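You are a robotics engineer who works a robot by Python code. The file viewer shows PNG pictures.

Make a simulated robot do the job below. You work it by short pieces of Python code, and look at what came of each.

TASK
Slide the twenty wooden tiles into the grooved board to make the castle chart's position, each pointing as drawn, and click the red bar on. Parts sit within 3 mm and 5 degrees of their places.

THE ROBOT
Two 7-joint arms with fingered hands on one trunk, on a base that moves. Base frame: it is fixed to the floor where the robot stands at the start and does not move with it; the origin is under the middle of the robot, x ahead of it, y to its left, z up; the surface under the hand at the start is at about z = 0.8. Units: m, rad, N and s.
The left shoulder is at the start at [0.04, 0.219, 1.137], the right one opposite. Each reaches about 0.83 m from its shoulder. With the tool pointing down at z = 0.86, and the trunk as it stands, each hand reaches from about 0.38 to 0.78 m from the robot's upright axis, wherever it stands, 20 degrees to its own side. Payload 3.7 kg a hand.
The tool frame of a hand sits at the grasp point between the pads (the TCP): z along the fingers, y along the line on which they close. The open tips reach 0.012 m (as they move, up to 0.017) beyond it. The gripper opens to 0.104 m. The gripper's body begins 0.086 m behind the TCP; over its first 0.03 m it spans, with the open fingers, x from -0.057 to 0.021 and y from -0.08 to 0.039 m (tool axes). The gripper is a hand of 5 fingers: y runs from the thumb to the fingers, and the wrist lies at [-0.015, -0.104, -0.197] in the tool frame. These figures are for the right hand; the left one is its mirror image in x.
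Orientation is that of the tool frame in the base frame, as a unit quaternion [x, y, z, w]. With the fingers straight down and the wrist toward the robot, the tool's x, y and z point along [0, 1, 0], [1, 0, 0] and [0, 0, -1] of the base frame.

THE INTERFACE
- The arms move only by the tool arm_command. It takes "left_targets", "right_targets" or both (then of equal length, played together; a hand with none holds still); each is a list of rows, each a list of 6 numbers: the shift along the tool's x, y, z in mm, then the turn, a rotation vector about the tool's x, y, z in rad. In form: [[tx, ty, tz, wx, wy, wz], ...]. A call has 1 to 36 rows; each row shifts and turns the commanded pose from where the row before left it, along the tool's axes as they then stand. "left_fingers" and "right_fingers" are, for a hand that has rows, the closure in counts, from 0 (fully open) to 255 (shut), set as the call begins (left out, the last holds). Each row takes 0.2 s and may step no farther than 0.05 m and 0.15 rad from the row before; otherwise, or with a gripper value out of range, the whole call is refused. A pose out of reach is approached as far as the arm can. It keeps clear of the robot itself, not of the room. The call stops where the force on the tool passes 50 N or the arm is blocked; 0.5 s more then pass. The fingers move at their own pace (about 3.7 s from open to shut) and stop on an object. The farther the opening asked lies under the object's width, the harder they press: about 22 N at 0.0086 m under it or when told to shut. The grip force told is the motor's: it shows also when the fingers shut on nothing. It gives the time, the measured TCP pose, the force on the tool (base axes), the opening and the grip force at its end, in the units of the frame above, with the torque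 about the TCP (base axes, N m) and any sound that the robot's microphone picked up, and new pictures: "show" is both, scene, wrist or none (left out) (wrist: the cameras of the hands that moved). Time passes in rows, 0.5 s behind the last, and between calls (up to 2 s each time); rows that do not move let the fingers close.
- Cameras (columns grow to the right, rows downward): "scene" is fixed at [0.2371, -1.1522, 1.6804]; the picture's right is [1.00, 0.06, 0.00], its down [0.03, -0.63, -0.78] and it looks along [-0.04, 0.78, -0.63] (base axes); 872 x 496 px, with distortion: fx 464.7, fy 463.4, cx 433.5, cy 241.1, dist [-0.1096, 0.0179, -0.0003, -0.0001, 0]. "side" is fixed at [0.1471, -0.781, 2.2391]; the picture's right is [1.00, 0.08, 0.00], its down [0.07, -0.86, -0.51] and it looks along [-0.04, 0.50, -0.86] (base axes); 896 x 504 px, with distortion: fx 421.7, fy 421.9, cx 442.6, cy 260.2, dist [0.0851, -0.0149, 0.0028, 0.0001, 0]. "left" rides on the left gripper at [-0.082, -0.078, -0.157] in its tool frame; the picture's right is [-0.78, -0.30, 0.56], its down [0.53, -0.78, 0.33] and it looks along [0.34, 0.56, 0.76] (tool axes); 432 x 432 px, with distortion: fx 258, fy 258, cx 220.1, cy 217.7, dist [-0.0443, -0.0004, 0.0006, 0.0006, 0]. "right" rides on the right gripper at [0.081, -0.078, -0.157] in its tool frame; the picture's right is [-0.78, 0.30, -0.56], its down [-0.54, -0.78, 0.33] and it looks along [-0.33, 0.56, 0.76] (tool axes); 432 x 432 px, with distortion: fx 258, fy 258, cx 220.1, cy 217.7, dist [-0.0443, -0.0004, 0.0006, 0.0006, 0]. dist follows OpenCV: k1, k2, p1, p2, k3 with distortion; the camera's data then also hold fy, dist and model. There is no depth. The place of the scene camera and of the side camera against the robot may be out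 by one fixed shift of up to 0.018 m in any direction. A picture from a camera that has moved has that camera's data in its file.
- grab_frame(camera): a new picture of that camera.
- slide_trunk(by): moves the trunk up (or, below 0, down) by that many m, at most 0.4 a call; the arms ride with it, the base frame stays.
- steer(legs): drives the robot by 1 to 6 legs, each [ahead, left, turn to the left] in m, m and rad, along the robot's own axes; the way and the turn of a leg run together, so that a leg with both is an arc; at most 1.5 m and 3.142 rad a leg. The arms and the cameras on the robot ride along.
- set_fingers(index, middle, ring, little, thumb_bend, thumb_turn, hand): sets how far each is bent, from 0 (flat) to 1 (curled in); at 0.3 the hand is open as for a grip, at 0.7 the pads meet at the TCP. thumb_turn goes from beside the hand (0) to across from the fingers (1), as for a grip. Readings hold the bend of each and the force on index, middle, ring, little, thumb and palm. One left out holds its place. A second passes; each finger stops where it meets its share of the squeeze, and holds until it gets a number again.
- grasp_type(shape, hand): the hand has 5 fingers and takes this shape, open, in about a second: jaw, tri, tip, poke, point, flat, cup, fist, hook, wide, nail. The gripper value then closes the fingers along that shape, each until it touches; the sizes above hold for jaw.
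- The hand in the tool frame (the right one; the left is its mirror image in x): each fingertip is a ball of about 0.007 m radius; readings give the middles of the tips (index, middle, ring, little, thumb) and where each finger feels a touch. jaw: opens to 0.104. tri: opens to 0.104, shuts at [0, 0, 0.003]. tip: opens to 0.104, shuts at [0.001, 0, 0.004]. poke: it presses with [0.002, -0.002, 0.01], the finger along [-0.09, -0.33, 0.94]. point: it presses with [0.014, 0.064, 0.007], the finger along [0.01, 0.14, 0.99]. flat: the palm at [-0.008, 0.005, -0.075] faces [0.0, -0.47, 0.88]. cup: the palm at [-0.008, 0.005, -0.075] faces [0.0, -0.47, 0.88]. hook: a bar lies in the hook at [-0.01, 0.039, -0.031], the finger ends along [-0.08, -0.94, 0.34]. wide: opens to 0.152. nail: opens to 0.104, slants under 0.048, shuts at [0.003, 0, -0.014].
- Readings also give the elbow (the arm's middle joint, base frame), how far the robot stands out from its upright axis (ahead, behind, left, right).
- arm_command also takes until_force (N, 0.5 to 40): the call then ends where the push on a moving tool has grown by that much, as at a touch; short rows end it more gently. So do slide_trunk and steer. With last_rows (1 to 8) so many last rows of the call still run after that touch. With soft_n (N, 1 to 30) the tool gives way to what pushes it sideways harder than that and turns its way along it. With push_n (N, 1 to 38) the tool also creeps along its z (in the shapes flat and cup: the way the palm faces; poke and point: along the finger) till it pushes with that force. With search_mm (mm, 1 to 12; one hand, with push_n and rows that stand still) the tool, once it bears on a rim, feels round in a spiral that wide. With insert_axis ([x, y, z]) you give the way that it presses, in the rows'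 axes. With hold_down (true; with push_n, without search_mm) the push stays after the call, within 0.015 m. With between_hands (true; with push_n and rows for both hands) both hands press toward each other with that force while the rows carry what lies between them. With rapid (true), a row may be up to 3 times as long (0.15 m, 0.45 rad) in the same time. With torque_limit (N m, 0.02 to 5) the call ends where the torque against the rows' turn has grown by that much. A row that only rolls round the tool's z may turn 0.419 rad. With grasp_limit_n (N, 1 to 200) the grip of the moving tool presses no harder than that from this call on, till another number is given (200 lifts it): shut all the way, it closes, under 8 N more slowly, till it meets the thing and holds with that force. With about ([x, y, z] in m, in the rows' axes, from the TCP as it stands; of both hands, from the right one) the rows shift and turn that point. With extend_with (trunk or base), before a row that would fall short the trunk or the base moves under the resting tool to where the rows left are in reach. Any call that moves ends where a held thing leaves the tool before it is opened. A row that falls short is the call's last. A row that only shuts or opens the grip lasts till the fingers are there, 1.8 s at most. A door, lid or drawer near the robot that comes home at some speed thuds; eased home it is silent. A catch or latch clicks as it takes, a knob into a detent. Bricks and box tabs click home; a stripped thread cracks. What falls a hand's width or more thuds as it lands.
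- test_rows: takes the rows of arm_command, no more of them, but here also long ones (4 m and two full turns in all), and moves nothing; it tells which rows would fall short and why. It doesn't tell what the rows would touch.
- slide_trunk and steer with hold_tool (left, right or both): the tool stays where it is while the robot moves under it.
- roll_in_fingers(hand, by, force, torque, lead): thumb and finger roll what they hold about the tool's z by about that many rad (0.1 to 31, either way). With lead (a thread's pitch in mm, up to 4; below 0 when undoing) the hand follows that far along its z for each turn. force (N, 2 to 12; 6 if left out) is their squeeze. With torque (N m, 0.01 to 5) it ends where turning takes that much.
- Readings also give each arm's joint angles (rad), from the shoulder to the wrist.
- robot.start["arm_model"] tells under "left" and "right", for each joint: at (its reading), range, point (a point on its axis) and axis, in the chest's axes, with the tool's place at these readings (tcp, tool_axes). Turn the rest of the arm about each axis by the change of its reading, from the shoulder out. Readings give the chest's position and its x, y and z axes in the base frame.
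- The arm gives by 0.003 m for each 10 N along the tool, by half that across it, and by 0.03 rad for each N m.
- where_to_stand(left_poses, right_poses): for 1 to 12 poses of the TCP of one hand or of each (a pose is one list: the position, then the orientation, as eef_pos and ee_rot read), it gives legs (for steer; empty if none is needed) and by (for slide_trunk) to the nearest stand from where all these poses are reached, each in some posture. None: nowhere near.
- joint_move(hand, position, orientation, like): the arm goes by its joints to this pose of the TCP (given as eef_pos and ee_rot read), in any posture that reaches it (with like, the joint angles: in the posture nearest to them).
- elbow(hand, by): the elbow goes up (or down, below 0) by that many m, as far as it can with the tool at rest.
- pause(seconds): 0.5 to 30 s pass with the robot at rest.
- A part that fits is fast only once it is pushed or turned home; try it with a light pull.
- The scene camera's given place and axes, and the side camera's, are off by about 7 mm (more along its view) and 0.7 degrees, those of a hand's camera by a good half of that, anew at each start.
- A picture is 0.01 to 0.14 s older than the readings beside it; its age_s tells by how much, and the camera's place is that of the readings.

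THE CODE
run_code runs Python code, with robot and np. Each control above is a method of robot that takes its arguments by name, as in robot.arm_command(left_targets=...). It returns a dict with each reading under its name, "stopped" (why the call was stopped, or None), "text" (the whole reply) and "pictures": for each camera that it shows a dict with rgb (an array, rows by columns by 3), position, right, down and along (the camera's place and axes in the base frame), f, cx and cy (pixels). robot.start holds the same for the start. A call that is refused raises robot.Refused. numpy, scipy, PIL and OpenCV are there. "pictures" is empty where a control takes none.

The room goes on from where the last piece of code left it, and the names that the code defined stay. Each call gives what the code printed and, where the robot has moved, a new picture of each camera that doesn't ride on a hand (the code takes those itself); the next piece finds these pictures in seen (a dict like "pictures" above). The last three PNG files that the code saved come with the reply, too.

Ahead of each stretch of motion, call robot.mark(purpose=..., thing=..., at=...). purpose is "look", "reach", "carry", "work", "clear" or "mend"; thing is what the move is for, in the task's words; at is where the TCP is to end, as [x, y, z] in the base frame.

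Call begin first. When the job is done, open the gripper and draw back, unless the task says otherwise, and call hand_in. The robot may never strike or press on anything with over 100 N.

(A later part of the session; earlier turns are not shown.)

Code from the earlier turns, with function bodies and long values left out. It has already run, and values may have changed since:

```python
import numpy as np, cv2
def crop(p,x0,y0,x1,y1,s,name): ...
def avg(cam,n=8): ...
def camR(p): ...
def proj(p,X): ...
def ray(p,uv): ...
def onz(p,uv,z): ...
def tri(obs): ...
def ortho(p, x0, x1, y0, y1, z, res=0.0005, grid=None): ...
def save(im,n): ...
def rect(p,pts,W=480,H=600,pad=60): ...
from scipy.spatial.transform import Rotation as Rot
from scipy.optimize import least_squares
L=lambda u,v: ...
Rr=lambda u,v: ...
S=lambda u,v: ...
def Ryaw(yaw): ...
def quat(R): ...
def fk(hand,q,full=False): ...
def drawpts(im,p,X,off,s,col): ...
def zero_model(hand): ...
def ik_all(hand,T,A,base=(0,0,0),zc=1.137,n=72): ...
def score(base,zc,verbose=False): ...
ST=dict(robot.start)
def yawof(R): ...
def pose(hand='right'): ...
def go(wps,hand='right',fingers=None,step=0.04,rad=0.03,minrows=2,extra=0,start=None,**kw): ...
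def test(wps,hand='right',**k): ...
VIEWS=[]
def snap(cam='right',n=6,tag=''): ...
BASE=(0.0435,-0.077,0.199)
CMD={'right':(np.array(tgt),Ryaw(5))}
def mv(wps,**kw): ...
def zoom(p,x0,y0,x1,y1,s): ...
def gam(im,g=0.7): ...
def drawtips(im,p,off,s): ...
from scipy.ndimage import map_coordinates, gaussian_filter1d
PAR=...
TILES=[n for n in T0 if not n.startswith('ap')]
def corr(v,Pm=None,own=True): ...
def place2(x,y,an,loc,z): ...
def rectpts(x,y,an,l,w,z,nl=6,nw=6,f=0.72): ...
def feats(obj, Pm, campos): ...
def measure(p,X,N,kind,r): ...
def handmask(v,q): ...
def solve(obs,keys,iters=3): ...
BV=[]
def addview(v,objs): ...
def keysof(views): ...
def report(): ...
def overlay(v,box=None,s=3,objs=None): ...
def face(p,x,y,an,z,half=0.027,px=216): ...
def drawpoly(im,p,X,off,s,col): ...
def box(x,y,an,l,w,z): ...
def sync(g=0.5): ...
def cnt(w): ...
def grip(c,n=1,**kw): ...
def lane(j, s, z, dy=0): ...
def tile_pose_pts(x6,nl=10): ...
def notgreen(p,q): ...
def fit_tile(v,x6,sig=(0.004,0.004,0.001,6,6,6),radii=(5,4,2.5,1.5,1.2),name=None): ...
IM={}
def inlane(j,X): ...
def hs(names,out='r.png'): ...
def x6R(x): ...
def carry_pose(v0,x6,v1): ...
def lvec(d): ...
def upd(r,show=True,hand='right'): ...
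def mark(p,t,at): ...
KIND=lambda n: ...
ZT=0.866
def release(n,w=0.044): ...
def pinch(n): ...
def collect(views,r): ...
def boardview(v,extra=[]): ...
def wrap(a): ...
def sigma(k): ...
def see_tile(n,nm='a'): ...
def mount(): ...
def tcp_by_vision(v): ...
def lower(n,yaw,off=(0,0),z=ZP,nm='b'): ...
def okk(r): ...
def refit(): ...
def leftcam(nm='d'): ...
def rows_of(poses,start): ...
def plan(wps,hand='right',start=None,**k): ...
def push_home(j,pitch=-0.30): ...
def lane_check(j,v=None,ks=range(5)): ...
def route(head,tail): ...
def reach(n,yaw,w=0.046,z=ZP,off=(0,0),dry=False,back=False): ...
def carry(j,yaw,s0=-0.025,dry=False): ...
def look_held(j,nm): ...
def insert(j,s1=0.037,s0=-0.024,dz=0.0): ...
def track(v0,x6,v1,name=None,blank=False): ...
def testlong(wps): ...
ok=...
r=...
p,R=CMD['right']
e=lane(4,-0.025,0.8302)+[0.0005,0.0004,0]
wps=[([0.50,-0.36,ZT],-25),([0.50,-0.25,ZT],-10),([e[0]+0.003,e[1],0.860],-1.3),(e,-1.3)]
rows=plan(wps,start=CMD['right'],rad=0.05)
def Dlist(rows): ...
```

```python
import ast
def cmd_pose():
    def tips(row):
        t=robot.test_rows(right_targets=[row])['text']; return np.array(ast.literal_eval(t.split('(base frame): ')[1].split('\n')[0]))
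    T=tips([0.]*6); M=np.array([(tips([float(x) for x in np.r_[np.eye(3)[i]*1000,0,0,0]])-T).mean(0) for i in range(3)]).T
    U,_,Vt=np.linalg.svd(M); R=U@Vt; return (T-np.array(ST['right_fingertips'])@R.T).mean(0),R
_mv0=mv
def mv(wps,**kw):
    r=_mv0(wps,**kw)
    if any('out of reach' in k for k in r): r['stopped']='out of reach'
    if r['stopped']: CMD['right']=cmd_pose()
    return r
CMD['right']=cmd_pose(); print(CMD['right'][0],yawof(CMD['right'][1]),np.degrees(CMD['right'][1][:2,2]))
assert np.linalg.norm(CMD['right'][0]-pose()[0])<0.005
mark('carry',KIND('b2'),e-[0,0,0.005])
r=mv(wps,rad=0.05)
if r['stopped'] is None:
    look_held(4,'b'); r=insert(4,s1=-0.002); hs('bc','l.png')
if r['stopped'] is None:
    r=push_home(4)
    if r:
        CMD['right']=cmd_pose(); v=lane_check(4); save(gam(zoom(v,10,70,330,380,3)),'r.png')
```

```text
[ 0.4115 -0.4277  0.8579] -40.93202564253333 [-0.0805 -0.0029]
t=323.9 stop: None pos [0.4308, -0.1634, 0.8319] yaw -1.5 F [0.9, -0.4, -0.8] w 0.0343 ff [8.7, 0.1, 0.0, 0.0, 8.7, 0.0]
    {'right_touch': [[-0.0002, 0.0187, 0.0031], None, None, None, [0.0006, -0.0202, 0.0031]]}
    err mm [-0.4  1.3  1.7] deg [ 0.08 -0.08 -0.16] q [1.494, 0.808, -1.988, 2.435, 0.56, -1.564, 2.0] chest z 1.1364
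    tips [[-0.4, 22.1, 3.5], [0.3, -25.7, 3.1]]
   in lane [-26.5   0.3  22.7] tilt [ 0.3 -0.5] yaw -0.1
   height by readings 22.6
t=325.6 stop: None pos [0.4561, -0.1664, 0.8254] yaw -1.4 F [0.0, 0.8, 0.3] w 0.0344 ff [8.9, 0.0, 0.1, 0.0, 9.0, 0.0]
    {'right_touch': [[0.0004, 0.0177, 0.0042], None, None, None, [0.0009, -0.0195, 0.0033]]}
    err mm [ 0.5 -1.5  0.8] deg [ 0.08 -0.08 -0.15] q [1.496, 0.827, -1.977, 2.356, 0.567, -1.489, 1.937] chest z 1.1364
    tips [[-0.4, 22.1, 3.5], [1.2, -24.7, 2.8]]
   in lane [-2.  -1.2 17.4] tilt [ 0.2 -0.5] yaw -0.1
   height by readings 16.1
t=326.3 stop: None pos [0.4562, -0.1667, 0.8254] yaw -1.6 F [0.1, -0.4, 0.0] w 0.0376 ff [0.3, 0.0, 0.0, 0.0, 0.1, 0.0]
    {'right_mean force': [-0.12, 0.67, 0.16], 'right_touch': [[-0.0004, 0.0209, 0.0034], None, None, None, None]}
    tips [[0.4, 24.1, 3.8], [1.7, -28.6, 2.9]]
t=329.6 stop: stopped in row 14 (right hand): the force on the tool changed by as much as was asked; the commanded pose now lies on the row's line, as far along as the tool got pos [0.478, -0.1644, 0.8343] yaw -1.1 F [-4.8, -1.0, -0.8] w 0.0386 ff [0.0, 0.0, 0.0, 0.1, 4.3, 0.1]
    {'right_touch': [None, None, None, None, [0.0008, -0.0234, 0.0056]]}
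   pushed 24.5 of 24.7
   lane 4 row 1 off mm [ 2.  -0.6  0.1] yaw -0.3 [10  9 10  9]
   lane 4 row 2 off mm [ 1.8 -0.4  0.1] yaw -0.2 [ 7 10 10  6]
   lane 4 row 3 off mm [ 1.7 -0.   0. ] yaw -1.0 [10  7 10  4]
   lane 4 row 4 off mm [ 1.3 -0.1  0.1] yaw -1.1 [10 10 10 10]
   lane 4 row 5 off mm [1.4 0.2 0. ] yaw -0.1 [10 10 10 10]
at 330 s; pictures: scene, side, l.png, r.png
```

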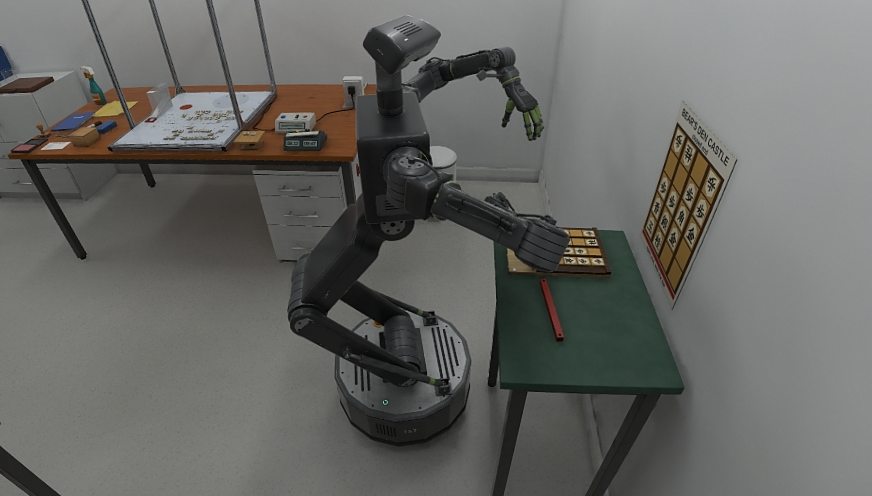

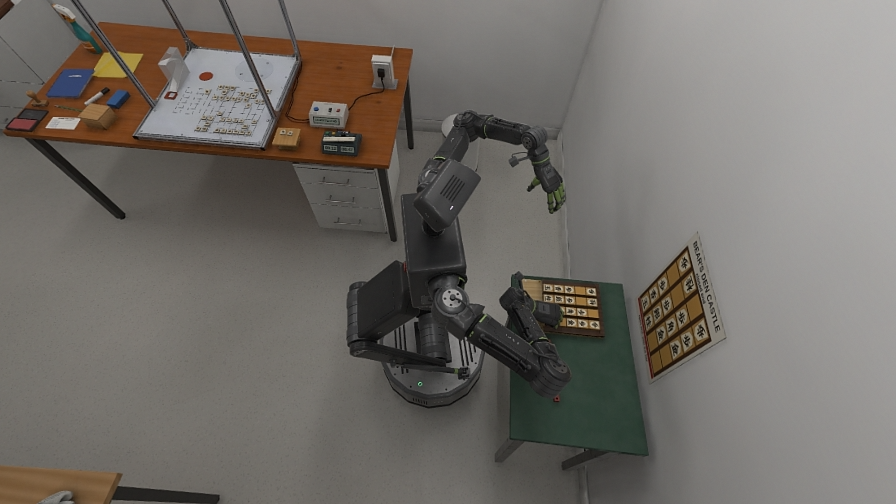

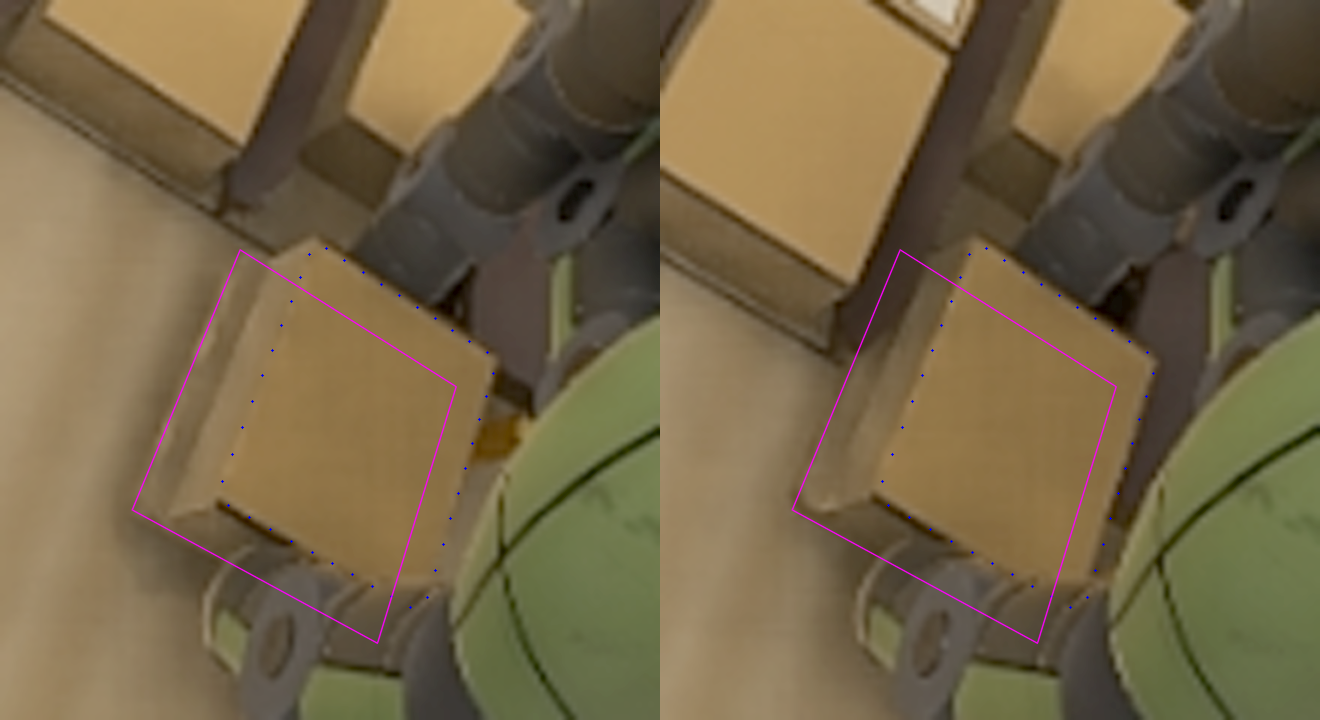

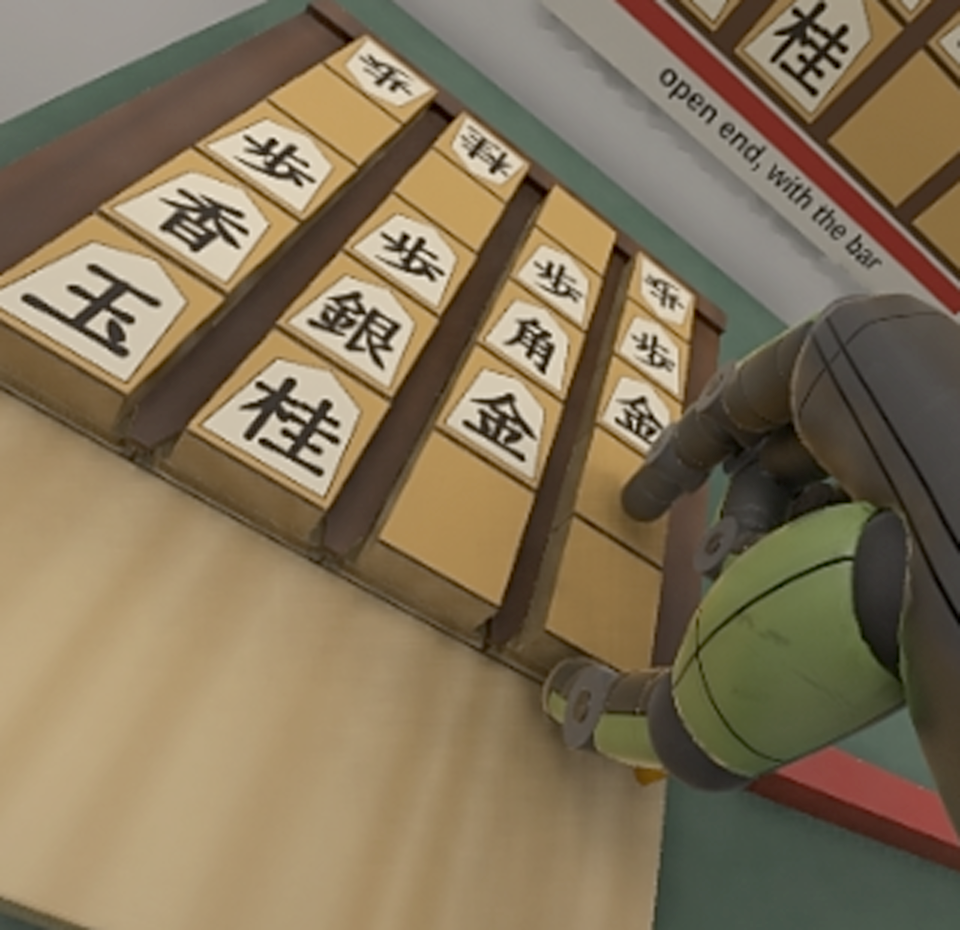

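```python
refit()
th=np.linspace(0,2*np.pi,40); circ=lambda X,r: X+np.c_[r*np.cos(th),r*np.sin(th),0*th]
def best_views(X,n=5,views=None):
    c=[]
    for v in (views or BV):
        if v['cam']!='right': continue
        p=corr(v); u=proj(p,X); d=X-p['position']
        if 16<u[0]<415 and 16<u[1]<415 and handmask(v,u[None])[0]: c.append((np.linalg.norm(d),d/np.linalg.norm(d),v))
    c.sort(key=lambda t:t[0]); out=[]
    for t in c:
        if all(t[1]@o[1]<0.988 for o in out): out.append(t)
    return [t[2] for t in out[:n]]
def pinsheet(s,lat,h):
    ims=[]
    for sg in (1,-1):
        X=lane(2.5,s,PAR['zf'],sg*lat); row=[]
        for v in best_views(X+[0,0,0.01]):
            p=corr(v); c=proj(p,X+[0,0,0.005]).astype(int); bx=(c[0]-13,c[1]-13,c[0]+13,c[1]+13); im=gam(zoom(v,*bx,10))
            drawpoly(im,p,circ(X,0.003),bx[:2],10,(255,0,255)); drawpoly(im,p,circ(X+[0,0,h],0.002),bx[:2],10,(0,0,255))
            cv2.putText(im,str(v['id']),(3,14),0,0.5,(255,255,255),1); row.append(im)
        ims.append(np.hstack(row+[row[0]*0]*(5-len(row))))
    for sg in (1,-1):
        X=place2(PAR['rx'],PAR['ry'],PAR['ra'],[(0,sg*lat)],PAR['rz'])[0]; row=[]
        for v in best_views(X):
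            p=corr(v); c=proj(p,X).astype(int); bx=(c[0]-13,c[1]-13,c[0]+13,c[1]+13); im=gam(zoom(v,*bx,10))
            drawpoly(im,p,circ(X,0.0035),bx[:2],10,(0,255,255)); cv2.putText(im,str(v['id']),(3,14),0,0.5,(255,255,255),1); row.append(im)
        ims.append(np.hstack(row+[row[0]*0]*(5-len(row))))
    save(np.vstack(ims),'r.png')
pinsheet(-0.009,0.094,0.011)
```

```text
(8063, np.float64(0.10233438776306553), np.float64(0.005333002604489644))
{'l': ((35.94), (0.03)), 'w': ((30.93), (0.04)), 'zt': ((816.1), (0.3)), 'bx': ((456.81), (0.13)), 'by': ((-100.97), (0.11)), 'ba': ((-1.06), (0.03)), 'zf': ((811.81), (0.28)), 'zr': ((819.62), (0.32)), 'tr': ((4.34), (0.25)), 'pitch': ((43.06), (0.04)), 'rw': ((4.93), (0.05)), 'cell': ((38.32), (0.04)), 'apron': ((74.99), (0.08)), 'bw': ((102.03), (0.07)), 'rx': ((476.9), (0.11)), 'ry': ((-332.95), (0.13)), 'ra': ((4.56), (0.05)), 'rl': ((204.08), (0.18)), 'rwid': ((15.8), (0.05)), 'rz': ((816.03), (0.31))}
left [ 1.2671 -1.0967 -4.8134 -9.205   3.8579 -6.0673] [0.6165 0.5494 0.5472 1.3512 1.457  1.1941]
right [-0.0077  0.5543 -3.675  -2.0276  2.8446 -2.0174] [0.1951 0.149  0.2493 0.4001 0.4149 0.3748]
at 330 s; pictures: r.png
```

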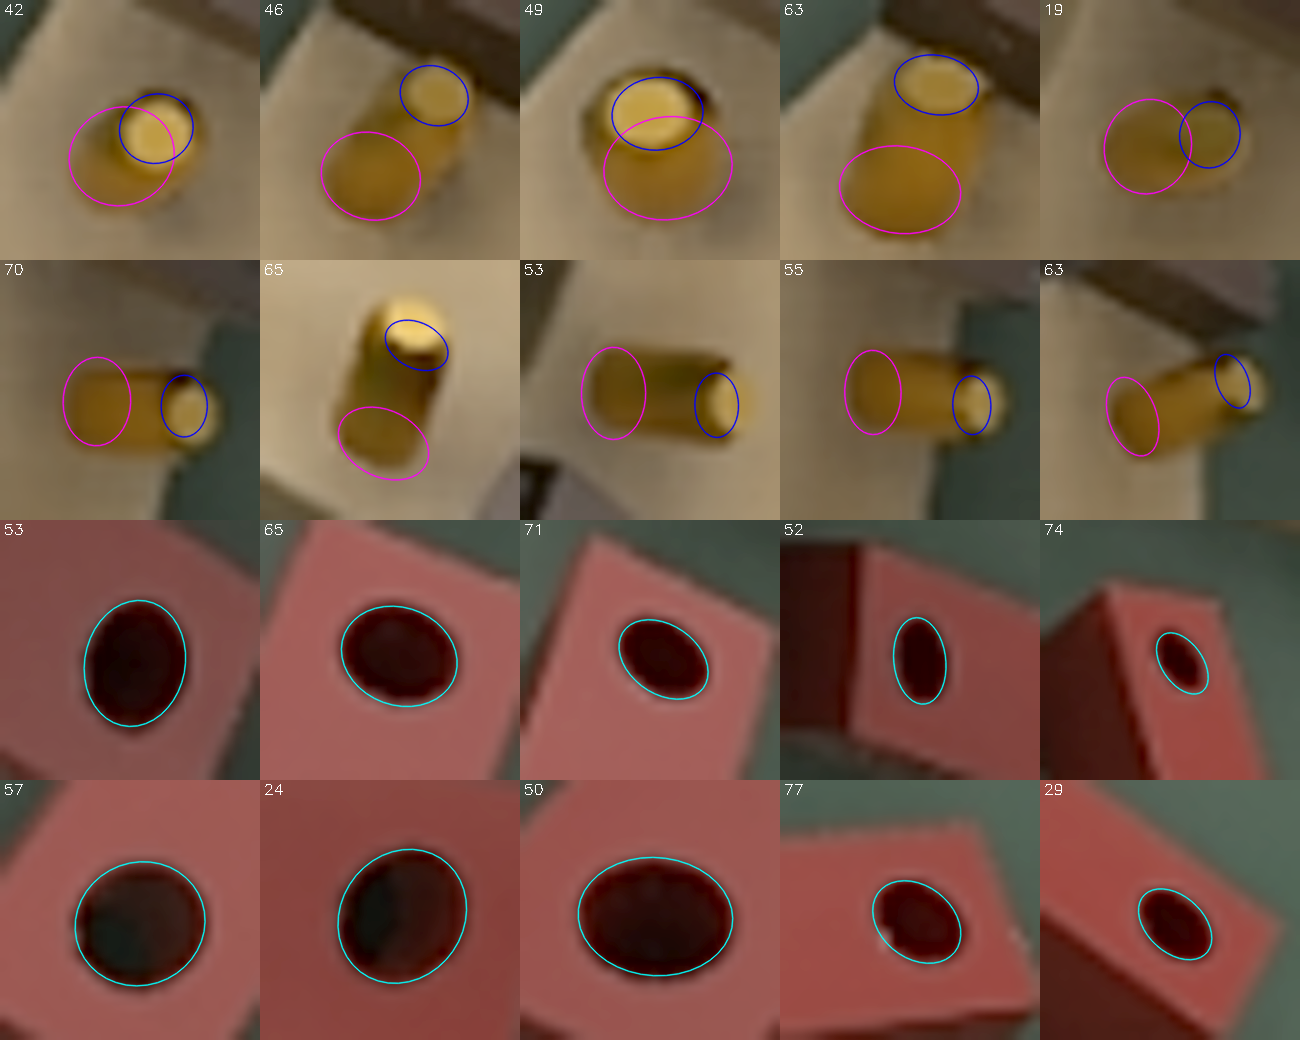

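```python
p,R=CMD['right']; y0=yawof(R); yw=PAR['ra']; e=np.array([PAR['rx']+0.0005,PAR['ry'],0.836])
wps=[(p+[-0.006,0,0.003],y0),([p[0]-0.005,p[1],0.858],y0),([0.495,-0.25,0.864],2),([e[0],e[1],0.862],yw),(e,yw)]
rows=plan(wps,start=CMD['right'],rad=0.05); t=robot.test_rows(right_targets=rows)['text']; D=Dlist(rows); print(t.split('\n')[0],D[:,3].max())
assert t.startswith('every') and D[:,3].max()<2.49
mark('reach','red bar',[e[0],e[1],0.8158])
r=mv(wps,fingers=cnt(0.032),rad=0.05)
if okk(r):
    v=snap('right',tag='hov_bar'); addview(v,['bar','apron'])
    for rr in (2.5,1.5): solve(collect([v],rr),['v%d.%d'%(v['id'],k) for k in range(6)],1)
    t=(tcp_by_vision(v)+v['tcp'])/2; print(tcp_by_vision(v)-v['tcp'])
    p=CMD['right'][0]; e2=np.array([e[0],e[1],0.8156])-0.6*(t-p)
    r=mv([(e2,yw)],step=0.006,until_force=3)
    b0=snap('right',tag='at_bar'); addview(b0,['bar','apron'])
    for rr in (2.5,1.5): solve(collect([b0],rr),['v%d.%d'%(b0['id'],k) for k in range(6)],1)
    print(tcp_by_vision(b0)); save(overlay(b0,None,2),'l.png')
    if okk(r) and abs(tcp_by_vision(b0)[2]-0.8156)<0.0013:
        grip(255,grasp_limit_n=14); b1=snap('right',tag='grip_bar'); save(gam(zoom(b1,60,140,300,360,5)),'r.png')
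```

```text
every row is in reach 2.4447504214801743
t=332.6 stop: None pos [0.4765, -0.3321, 0.8357] yaw 4.5 F [0.6, -0.1, 0.8] w 0.0325 ff [0.0, 0.1, 0.1, 0.1, 0.0, 0.1]
    err mm [-0.9  0.8 -0.3] deg [-0.08 -0.08 -0.03] q [1.679, 1.522, -2.124, 2.332, 0.602, -0.965, 1.285] chest z 1.1388
    tips [[-0.1, 22.7, 3.8], [-0.2, -23.8, 3.6]]
[-0.0003 -0.0006  0.001 ]
t=334.0 stop: None pos [0.4782, -0.3342, 0.8156] yaw 4.5 F [0.0, -0.7, -0.3] w 0.0325 ff [0.0, 0.0, 0.1, 0.0, 0.1, 0.1]
    err mm [ 0.2 -0.9  0.1] deg [-0.08  0.08 -0.03] q [1.625, 1.491, -2.149, 2.297, 0.522, -0.925, 1.347] chest z 1.1388
    tips [[-0.1, 22.7, 3.8], [-0.2, -23.8, 3.6]]
[ 0.477  -0.3335  0.8165]
t=335.7 stop: None pos [0.4781, -0.3332, 0.816] yaw 4.5 F [0.4, -0.3, 0.2] w 0.0126 ff [11.9, 0.0, 0.0, 0.0, 11.8, 0.0]
    {'right_mean force': [0.04, -0.09, 0.11], 'right_touch': [[0.001, 0.0077, 0.0046], None, None, None, [-0.0001, -0.0078, 0.0026]]}
    tips [[0.4, 11.8, 3.7], [0.1, -12.7, 3.2]]
at 336 s; pictures: scene, side, l.png, r.png
```

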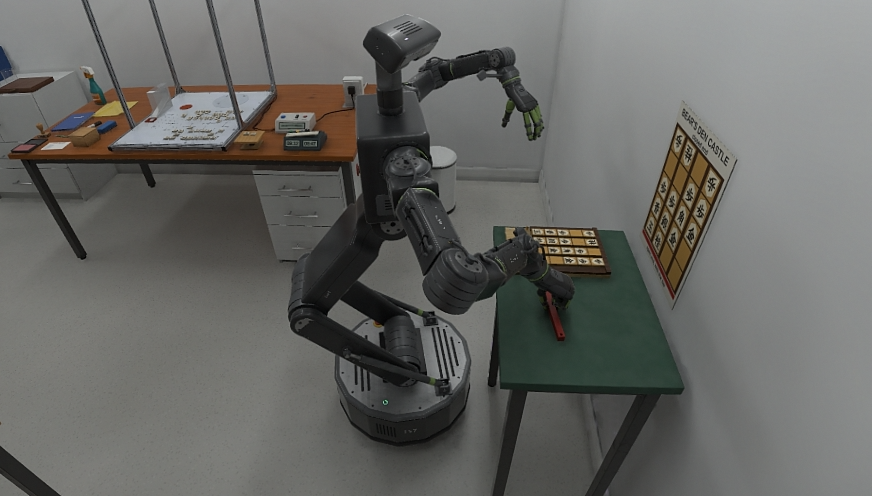

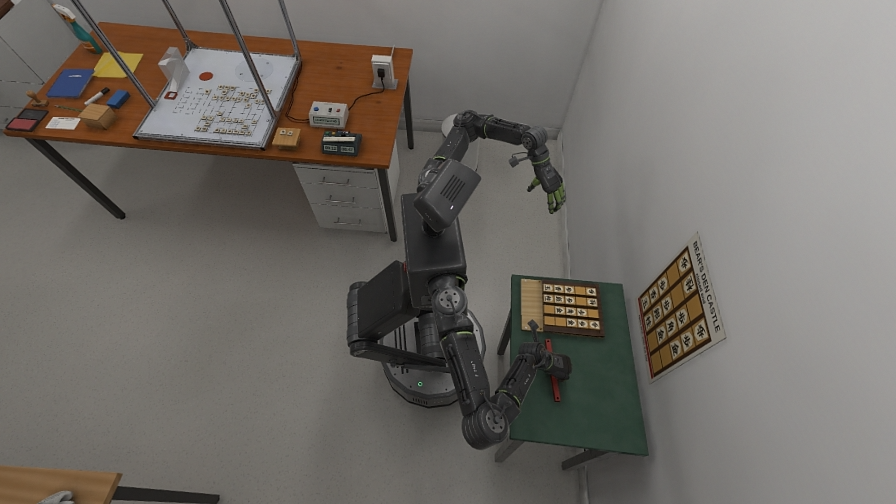

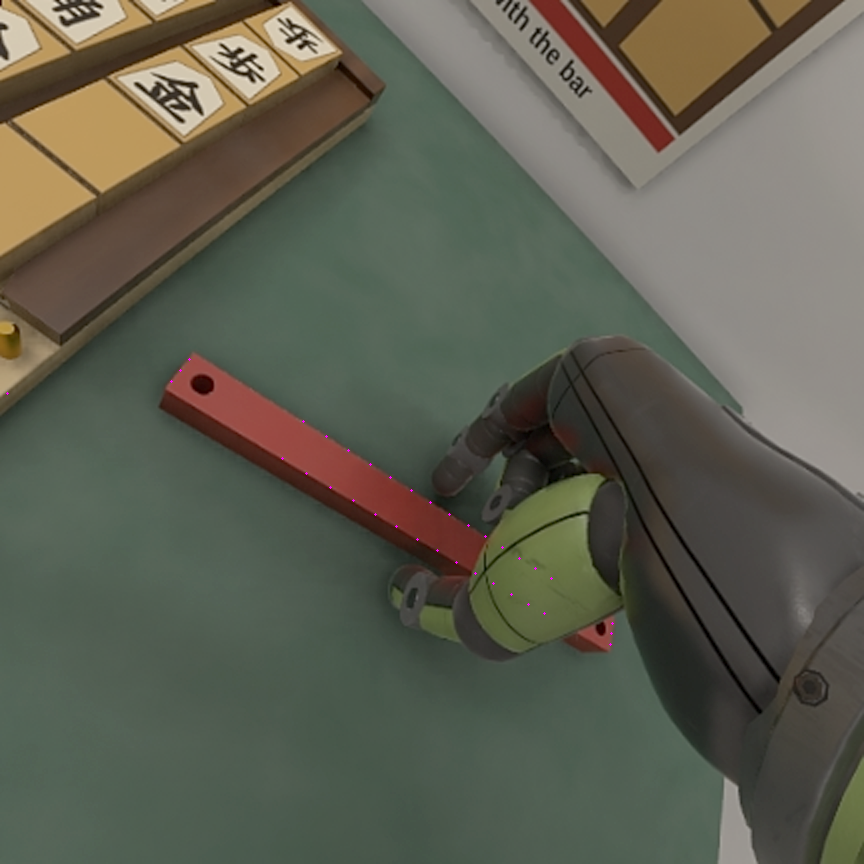

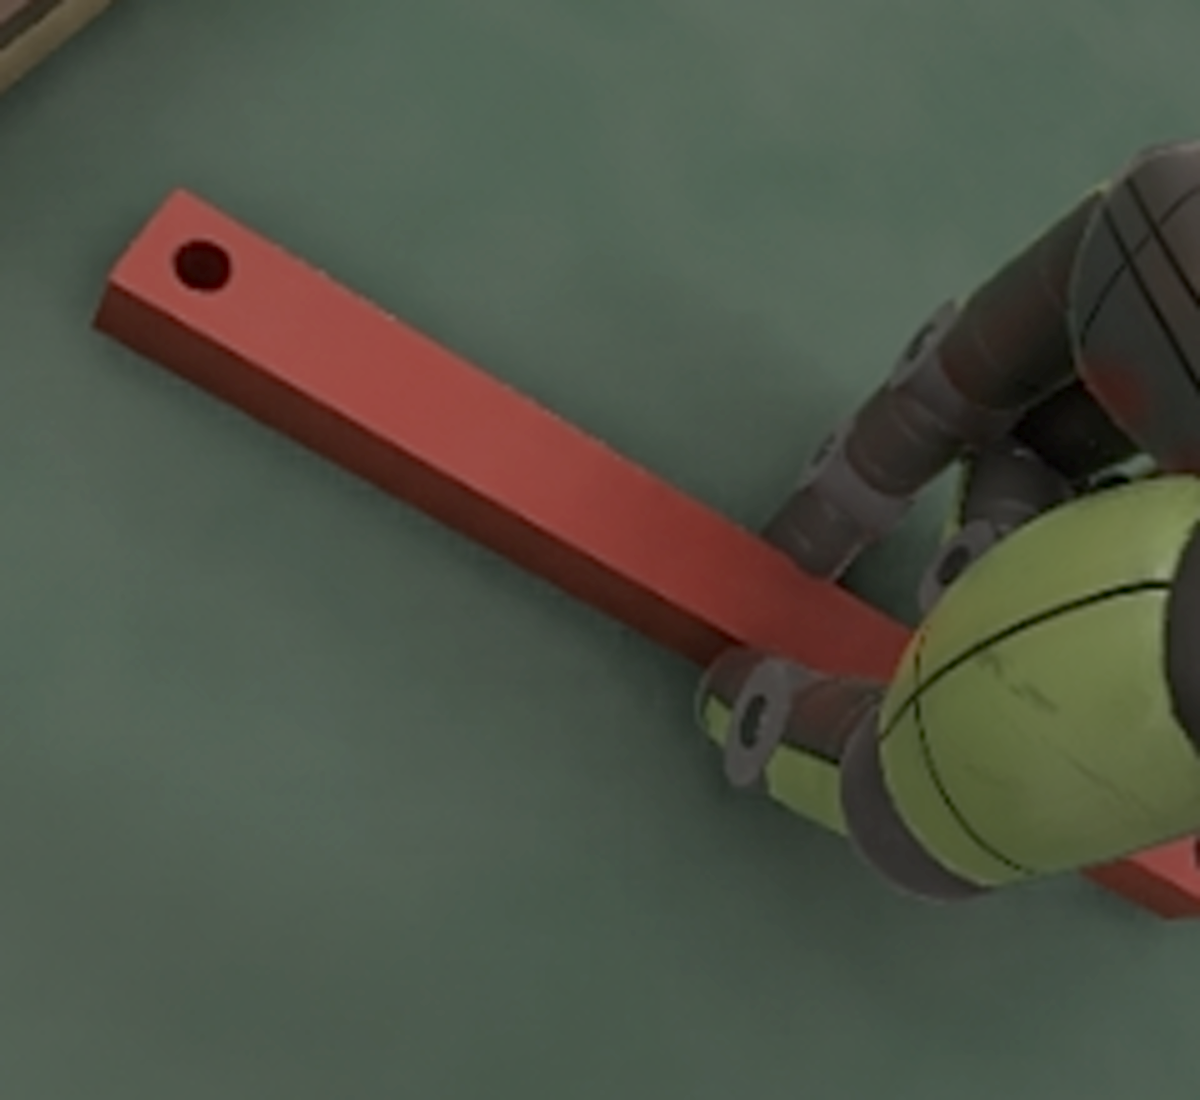

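```python
CMD['right']=cmd_pose(); p,R=CMD['right']; y0=yawof(R)
e=lane(2.5,-0.009,0.845); yw=PAR['ba']
wps=[([p[0],p[1],0.868],y0),([0.475,-0.22,0.868],2),([e[0],e[1],0.866],yw),(e,yw)]
rows=plan(wps,start=CMD['right'],rad=0.05,step=0.03); t=robot.test_rows(right_targets=rows)['text']; D=Dlist(rows); print(t.split('\n')[0],D[:,3].max())
assert t.startswith('every') and D[:,3].max()<2.49
mark('carry','red bar',lane(2.5,-0.009,0.836))
r=mv(wps,rad=0.05,step=0.03)
h1=snap('right',tag='h_bar'); l1=snap('left',tag='h_bar'); s1=snap('scene',tag='h_bar')
save(gam(zoom(h1,0,0,432,432,3)),'r.png')
IM['a']=gam(zoom(l1,260,50,390,190,5)); IM['b']=gam(zoom(s1,490,200,590,290,7)); hs('ab','l.png')
```

```text
every row is in reach 2.4067513399849876
t=339.2 stop: None pos [0.4477, -0.0988, 0.8458] yaw -0.8 F [0.3, 1.1, -0.8] w 0.0126 ff [12.0, 0.0, 0.0, 0.1, 12.0, 0.1]
    {'right_touch': [[0.0015, 0.0078, 0.0042], None, None, None, [-0.0002, -0.0078, 0.0021]]}
    err mm [-0.1  2.   0.8] deg [0.08 0.4  0.25] q [1.546, 0.585, -1.904, 2.292, 0.731, -1.593, 2.026] chest z 1.1317
    tips [[0.4, 11.8, 3.7], [0.1, -12.7, 3.2]]
at 339 s; pictures: scene, side, r.png, l.png
```

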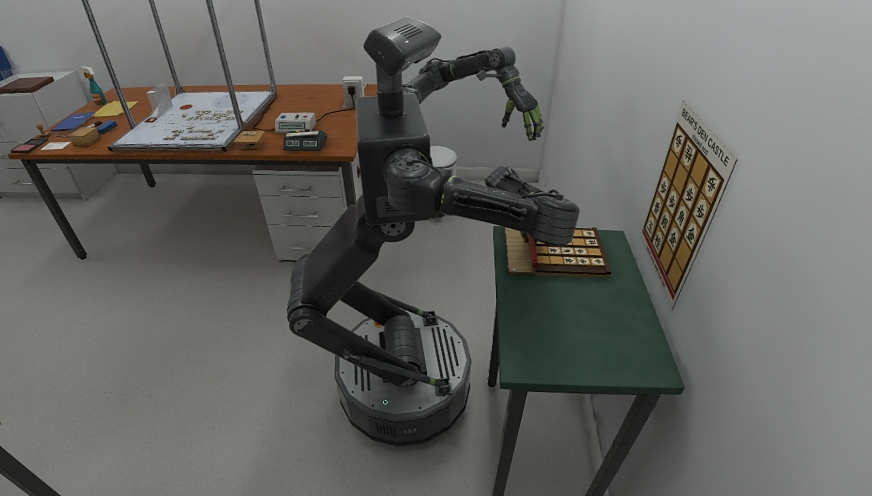

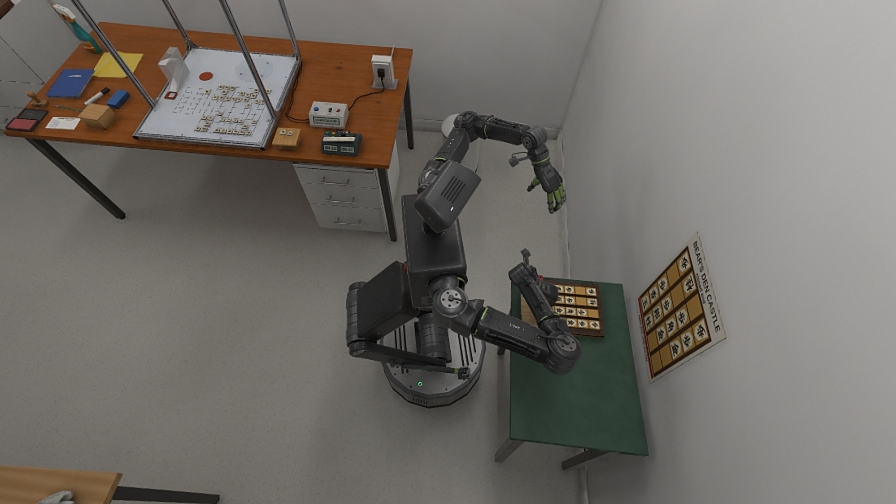

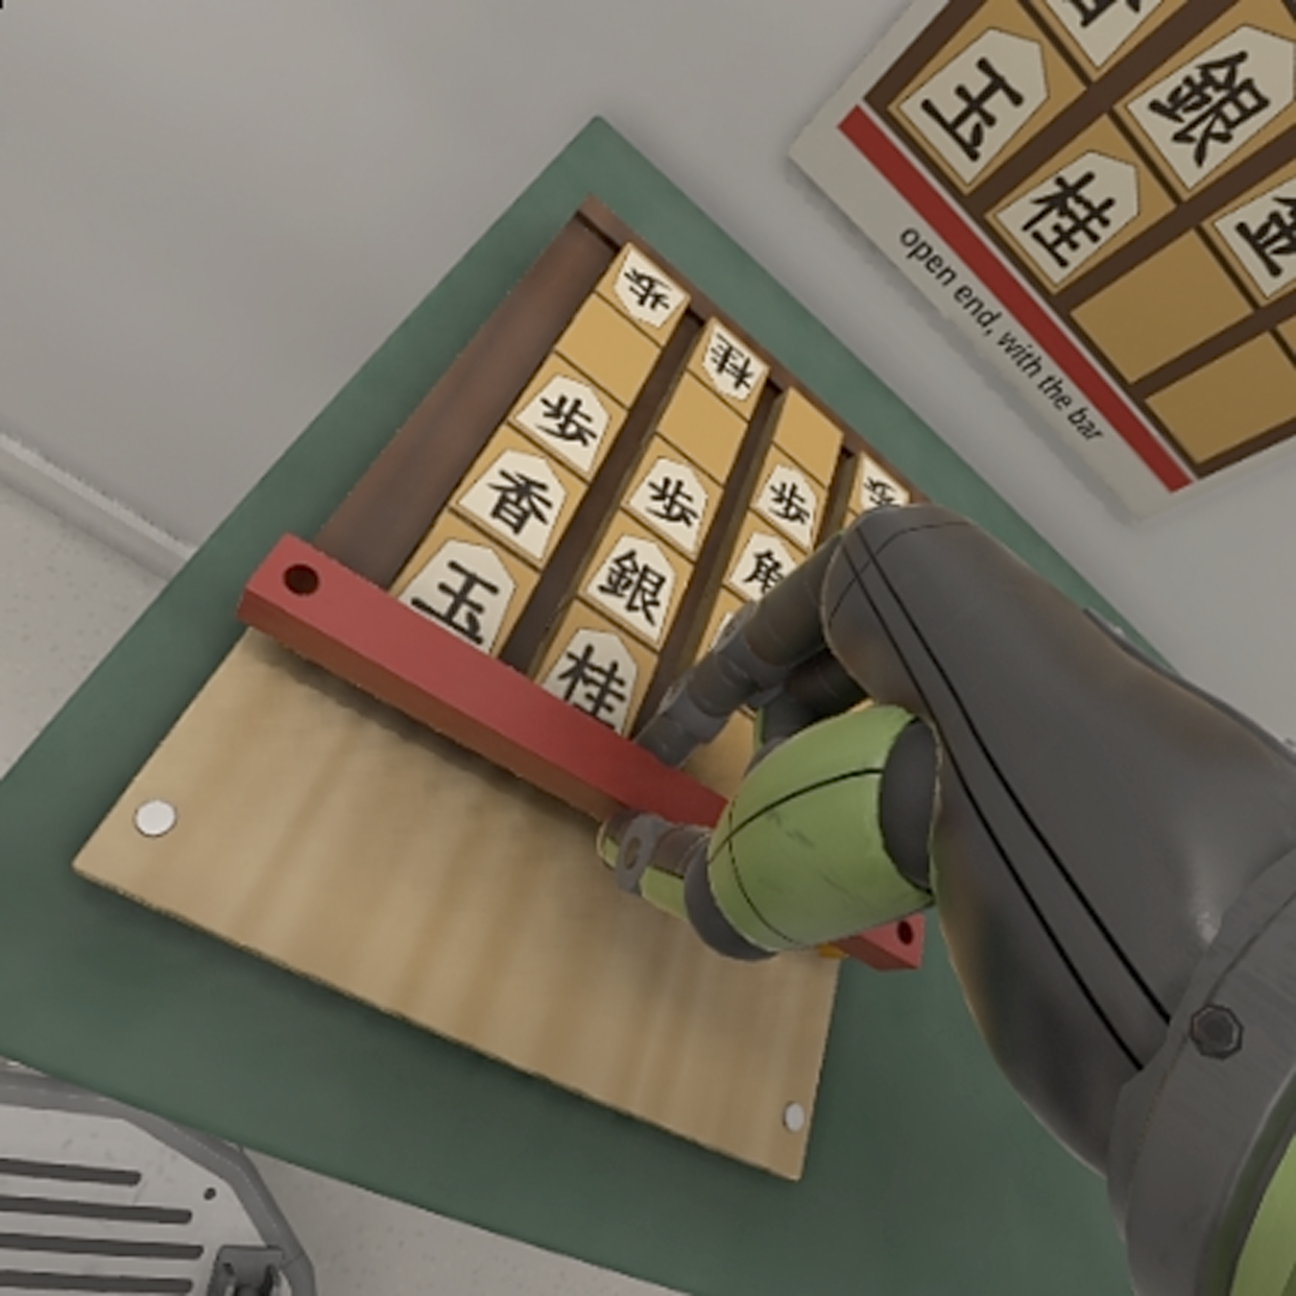

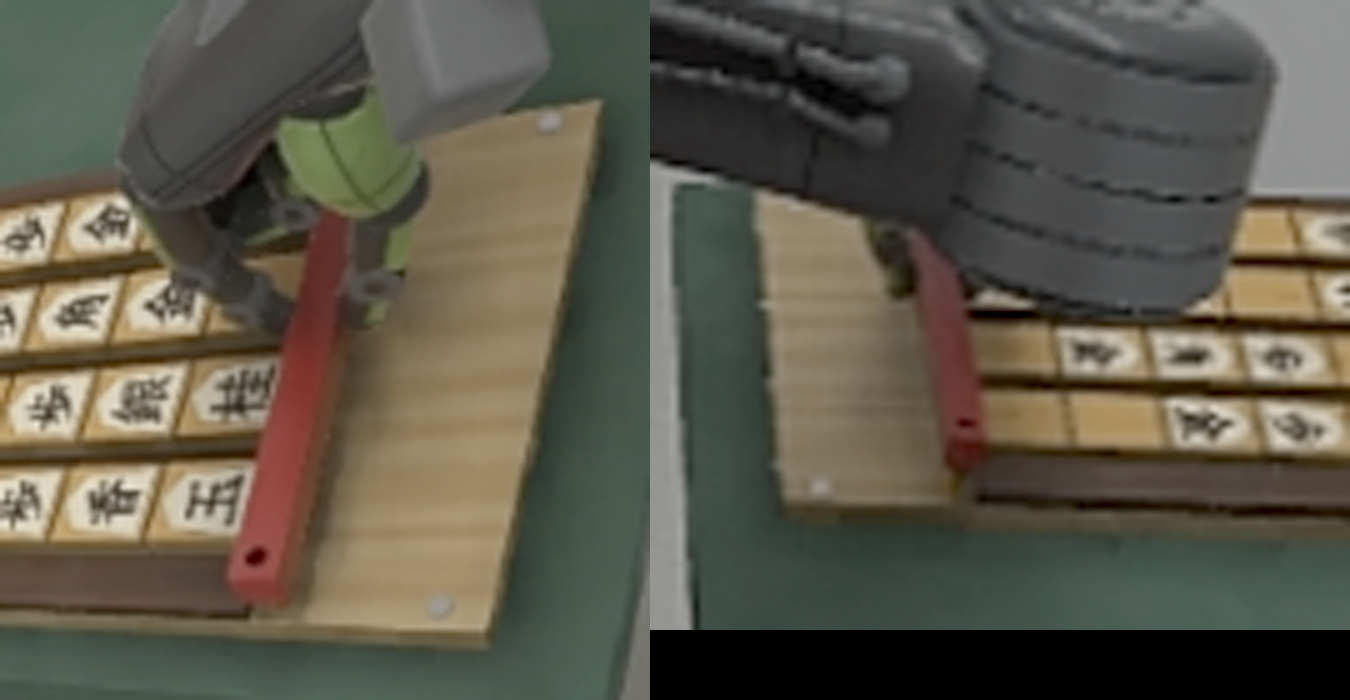

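```python
BT=[]
done={int(v['tag'][4]):v['id'] for v in BV if v['tag'].startswith('lane')}
for j in range(1,5):
    for k in range(5):
        n='t%d%d'%(j,k); X=lane(j,(k+0.5)*PAR['cell']+0.001,0); PAR[n+'.x'],PAR[n+'.y'],PAR[n+'.a']=X[0],X[1],PAR['ba']; BT.append(n); TILES.append(n)
        for v in BV:
            if v['id']>done[j] and v['cam']=='right': v['objs'].append(n)
PAR['zb']=PAR['zf']+0.016
_feats0=feats
def feats(obj,Pm,campos):
    if obj in BT:
        X,N=rectpts(Pm[obj+'.x'],Pm[obj+'.y'],Pm[obj+'.a'],Pm['l'],Pm['w'],Pm['zb']); return X,N,'e'
    return _feats0(obj,Pm,campos)
lv=[v for v in VIEWS if v['cam']=='left' and v['tag']=='']
addview(lv[-1],[n for n in BT if n[1]!='4']+['apron'])
addview(h1,[n for n in BT if n[2]!='0']+['apron']); addview(l1,[n for n in BT if n[2]!='0' and not(n[1] in '34' and n[2] in '12')]+['apron'])
addview(b1,BT+['apron'])
for rr in (2,1.5): print(solve(collect(BV,rr),keysof(BV),1))
report()
def blob(v,X,r,dark=True,ch=0):
    # centre of a round spot, found on the plane z=X[2]
    p=corr(v); X=np.array(X,float); img=v['rgb'][...,ch].astype(float); a=np.linspace(0,2*np.pi,24,endpoint=False); dirs=np.c_[np.cos(a),np.sin(a),0*a]
    g=np.arange(-0.006,0.0061,0.0003); best=None
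    for dx in g:
        for dy in g:
            u=proj(p,X+[dx,dy,0]+np.vstack([dirs*r*0.6,dirs*r*1.45])); s=map_coordinates(img,u[:,::-1].T,order=1); sc=np.sort((s[24:]-s[:24])*(1 if dark else -1))[:20].mean()
            if best is None or sc>best[0]: best=(sc,dx,dy)
    X+=[best[1],best[2],0]
    for it in range(3):
        rs=np.linspace(0.4,1.6,61)*r; u=proj(p,X+dirs[:,None,:]*rs[None,:,None]); s=map_coordinates(img,[u[...,1],u[...,0]],order=1)
        gr=gaussian_filter1d(s,5,axis=1,order=1)*(1 if dark else -1); rr=rs[gr.argmax(1)]
        z=least_squares(lambda z:(np.c_[dirs[:,:2],a*0+1]@z-rr*1000),[0,0,r*1000],loss='cauchy',f_scale=0.2).x/1000; X[:2]+=z[:2]
    return X,z[2]
for sg in (1,-1):
    X=lane(2.5,-0.061,PAR['zf']+0.0008,sg*0.094)
    for v in best_views(X,5,BV[:-4])+[h1,l1]:
        Xs,rr=blob(v,X,0.0037,False,2); print('screw',sg,v['id'],v['cam'],v['tag'],np.round(inlane(2.5,Xs)*1000,2),round(rr*1000,1))
def bar_state(v,vl=None):
    z=PAR['rz']+corr(v)['position'][2]-corr(b1)['position'][2]; out=[]
    for sg in (1,-1):
        X0=v['tcp']+v['R']@[sg*0.094,0,0]; X0[2]=z; X,rr=blob(v,X0,0.0033); out.append(X)
        print('  hole',sg,'px',np.round(proj(corr(v),X),2),'vs pin',np.round((inlane(2.5,X)-[-0.009,sg*0.094,0.016])*1000,2),'r %.1f'%(rr*1000))
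    print('  spacing %.2f'%(1000*np.linalg.norm(out[0]-out[1])))
    if vl is not None:
        Xl,_=blob(vl,out[0],0.0033); X,res=tri([(corr(v),proj(corr(v),out[0])),(corr(vl),proj(corr(vl),Xl))]); print('  left hole by two cameras',np.round((inlane(2.5,X)-[-0.009,0.094,0.016])*1000,2),res)
    return out
bar_state(b1); H=bar_state(h1,l1); print(tcp_by_vision(h1)-CMD['right'][0], cmd_pose()[0]-CMD['right'][0])
pinsheet(-0.009,0.094,0.012)
```

```text
(19199, np.float64(0.1018890827602975), np.float64(0.00869836970675556))
(19260, np.float64(0.10102096158322008), np.float64(0.003946002076843198))
{'l': ((35.81), (0.02)), 'w': ((30.96), (0.02)), 'zt': ((816.21), (0.29)), 'bx': ((456.84), (0.12)), 'by': ((-100.9), (0.11)), 'ba': ((-1.08), (0.02)), 'zf': ((811.84), (0.28)), 'zr': ((819.73), (0.32)), 'tr': ((4.33), (0.25)), 'pitch': ((43.07), (0.04)), 'rw': ((4.93), (0.05)), 'cell': ((38.35), (0.03)), 'apron': ((75.03), (0.08)), 'bw': ((101.97), (0.06)), 'rx': ((476.9), (0.1)), 'ry': ((-332.88), (0.12)), 'ra': ((4.55), (0.04)), 'rl': ((204.13), (0.16)), 'rwid': ((15.82), (0.05)), 'rz': ((816.11), (0.3)), 'zb': ((828.36), (0.29))}
left [ 1.3436 -1.0187 -5.2351 -9.7038  2.3595 -6.3342] [0.5638 0.4884 0.4844 1.1115 1.2013 0.9722]
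right [-0.1116  0.6051 -3.7354 -1.5818  3.4414 -1.7103] [0.1831 0.1405 0.241  0.3358 0.3183 0.3279]
screw 1 46 right lane2 [-59.98  93.78   0.8 ] 3.4
screw 1 27 right lane1 [-55.09  98.78   0.8 ] 3.7
screw 1 34 right h_b4 [-60.32  93.92   0.8 ] 3.5
screw 1 19 right h_p2 [-55.2   98.51   0.8 ] 4.1
screw 1 54 right h_bishop [-59.9   94.19   0.8 ] 3.4
screw 1 85 right h_bar [-59.95  93.96   0.8 ] 3.4
screw 1 86 left h_bar [-60.03  93.31   0.8 ] 3.1
screw -1 81 right lane4 [-59.96 -94.62   0.8 ] 3.4
screw -1 65 right grip_p6 [-60.35 -93.47   0.8 ] 3.1
screw -1 71 right grip_g7 [-60.21 -92.87   0.8 ] 3.3
screw -1 74 right grip_b1 [-59.8  -93.52   0.8 ] 2.8
screw -1 45 right h_n5 [-60.01 -94.98   0.8 ] 3.4
screw -1 85 right h_bar [-59.85 -94.72   0.8 ] 3.5
screw -1 86 left h_bar [-60.29 -94.72   0.8 ] 3.3
  hole 1 px [100.1  192.67] vs pin [  23.19 -231.46  -11.73] r 3.5
  hole -1 px [301.13 310.67] vs pin [  45.33 -231.85  -11.73] r 3.4
  spacing 189.69
  hole 1 px [100.06 192.76] vs pin [-2.15  2.25 18.33] r 3.6
  hole -1 px [301.24 310.53] vs pin [ 2.19  1.6  18.33] r 3.4
  spacing 188.70
  left hole by two cameras [-2.5   2.18 19.15] [array([ 0.05, -0.06]), array([0.03, 0.01])]
[-0.0002  0.0014  0.0005] [-0.0001 -0.0002  0.0009]
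at 339 s; pictures: scene, side, r.png
```

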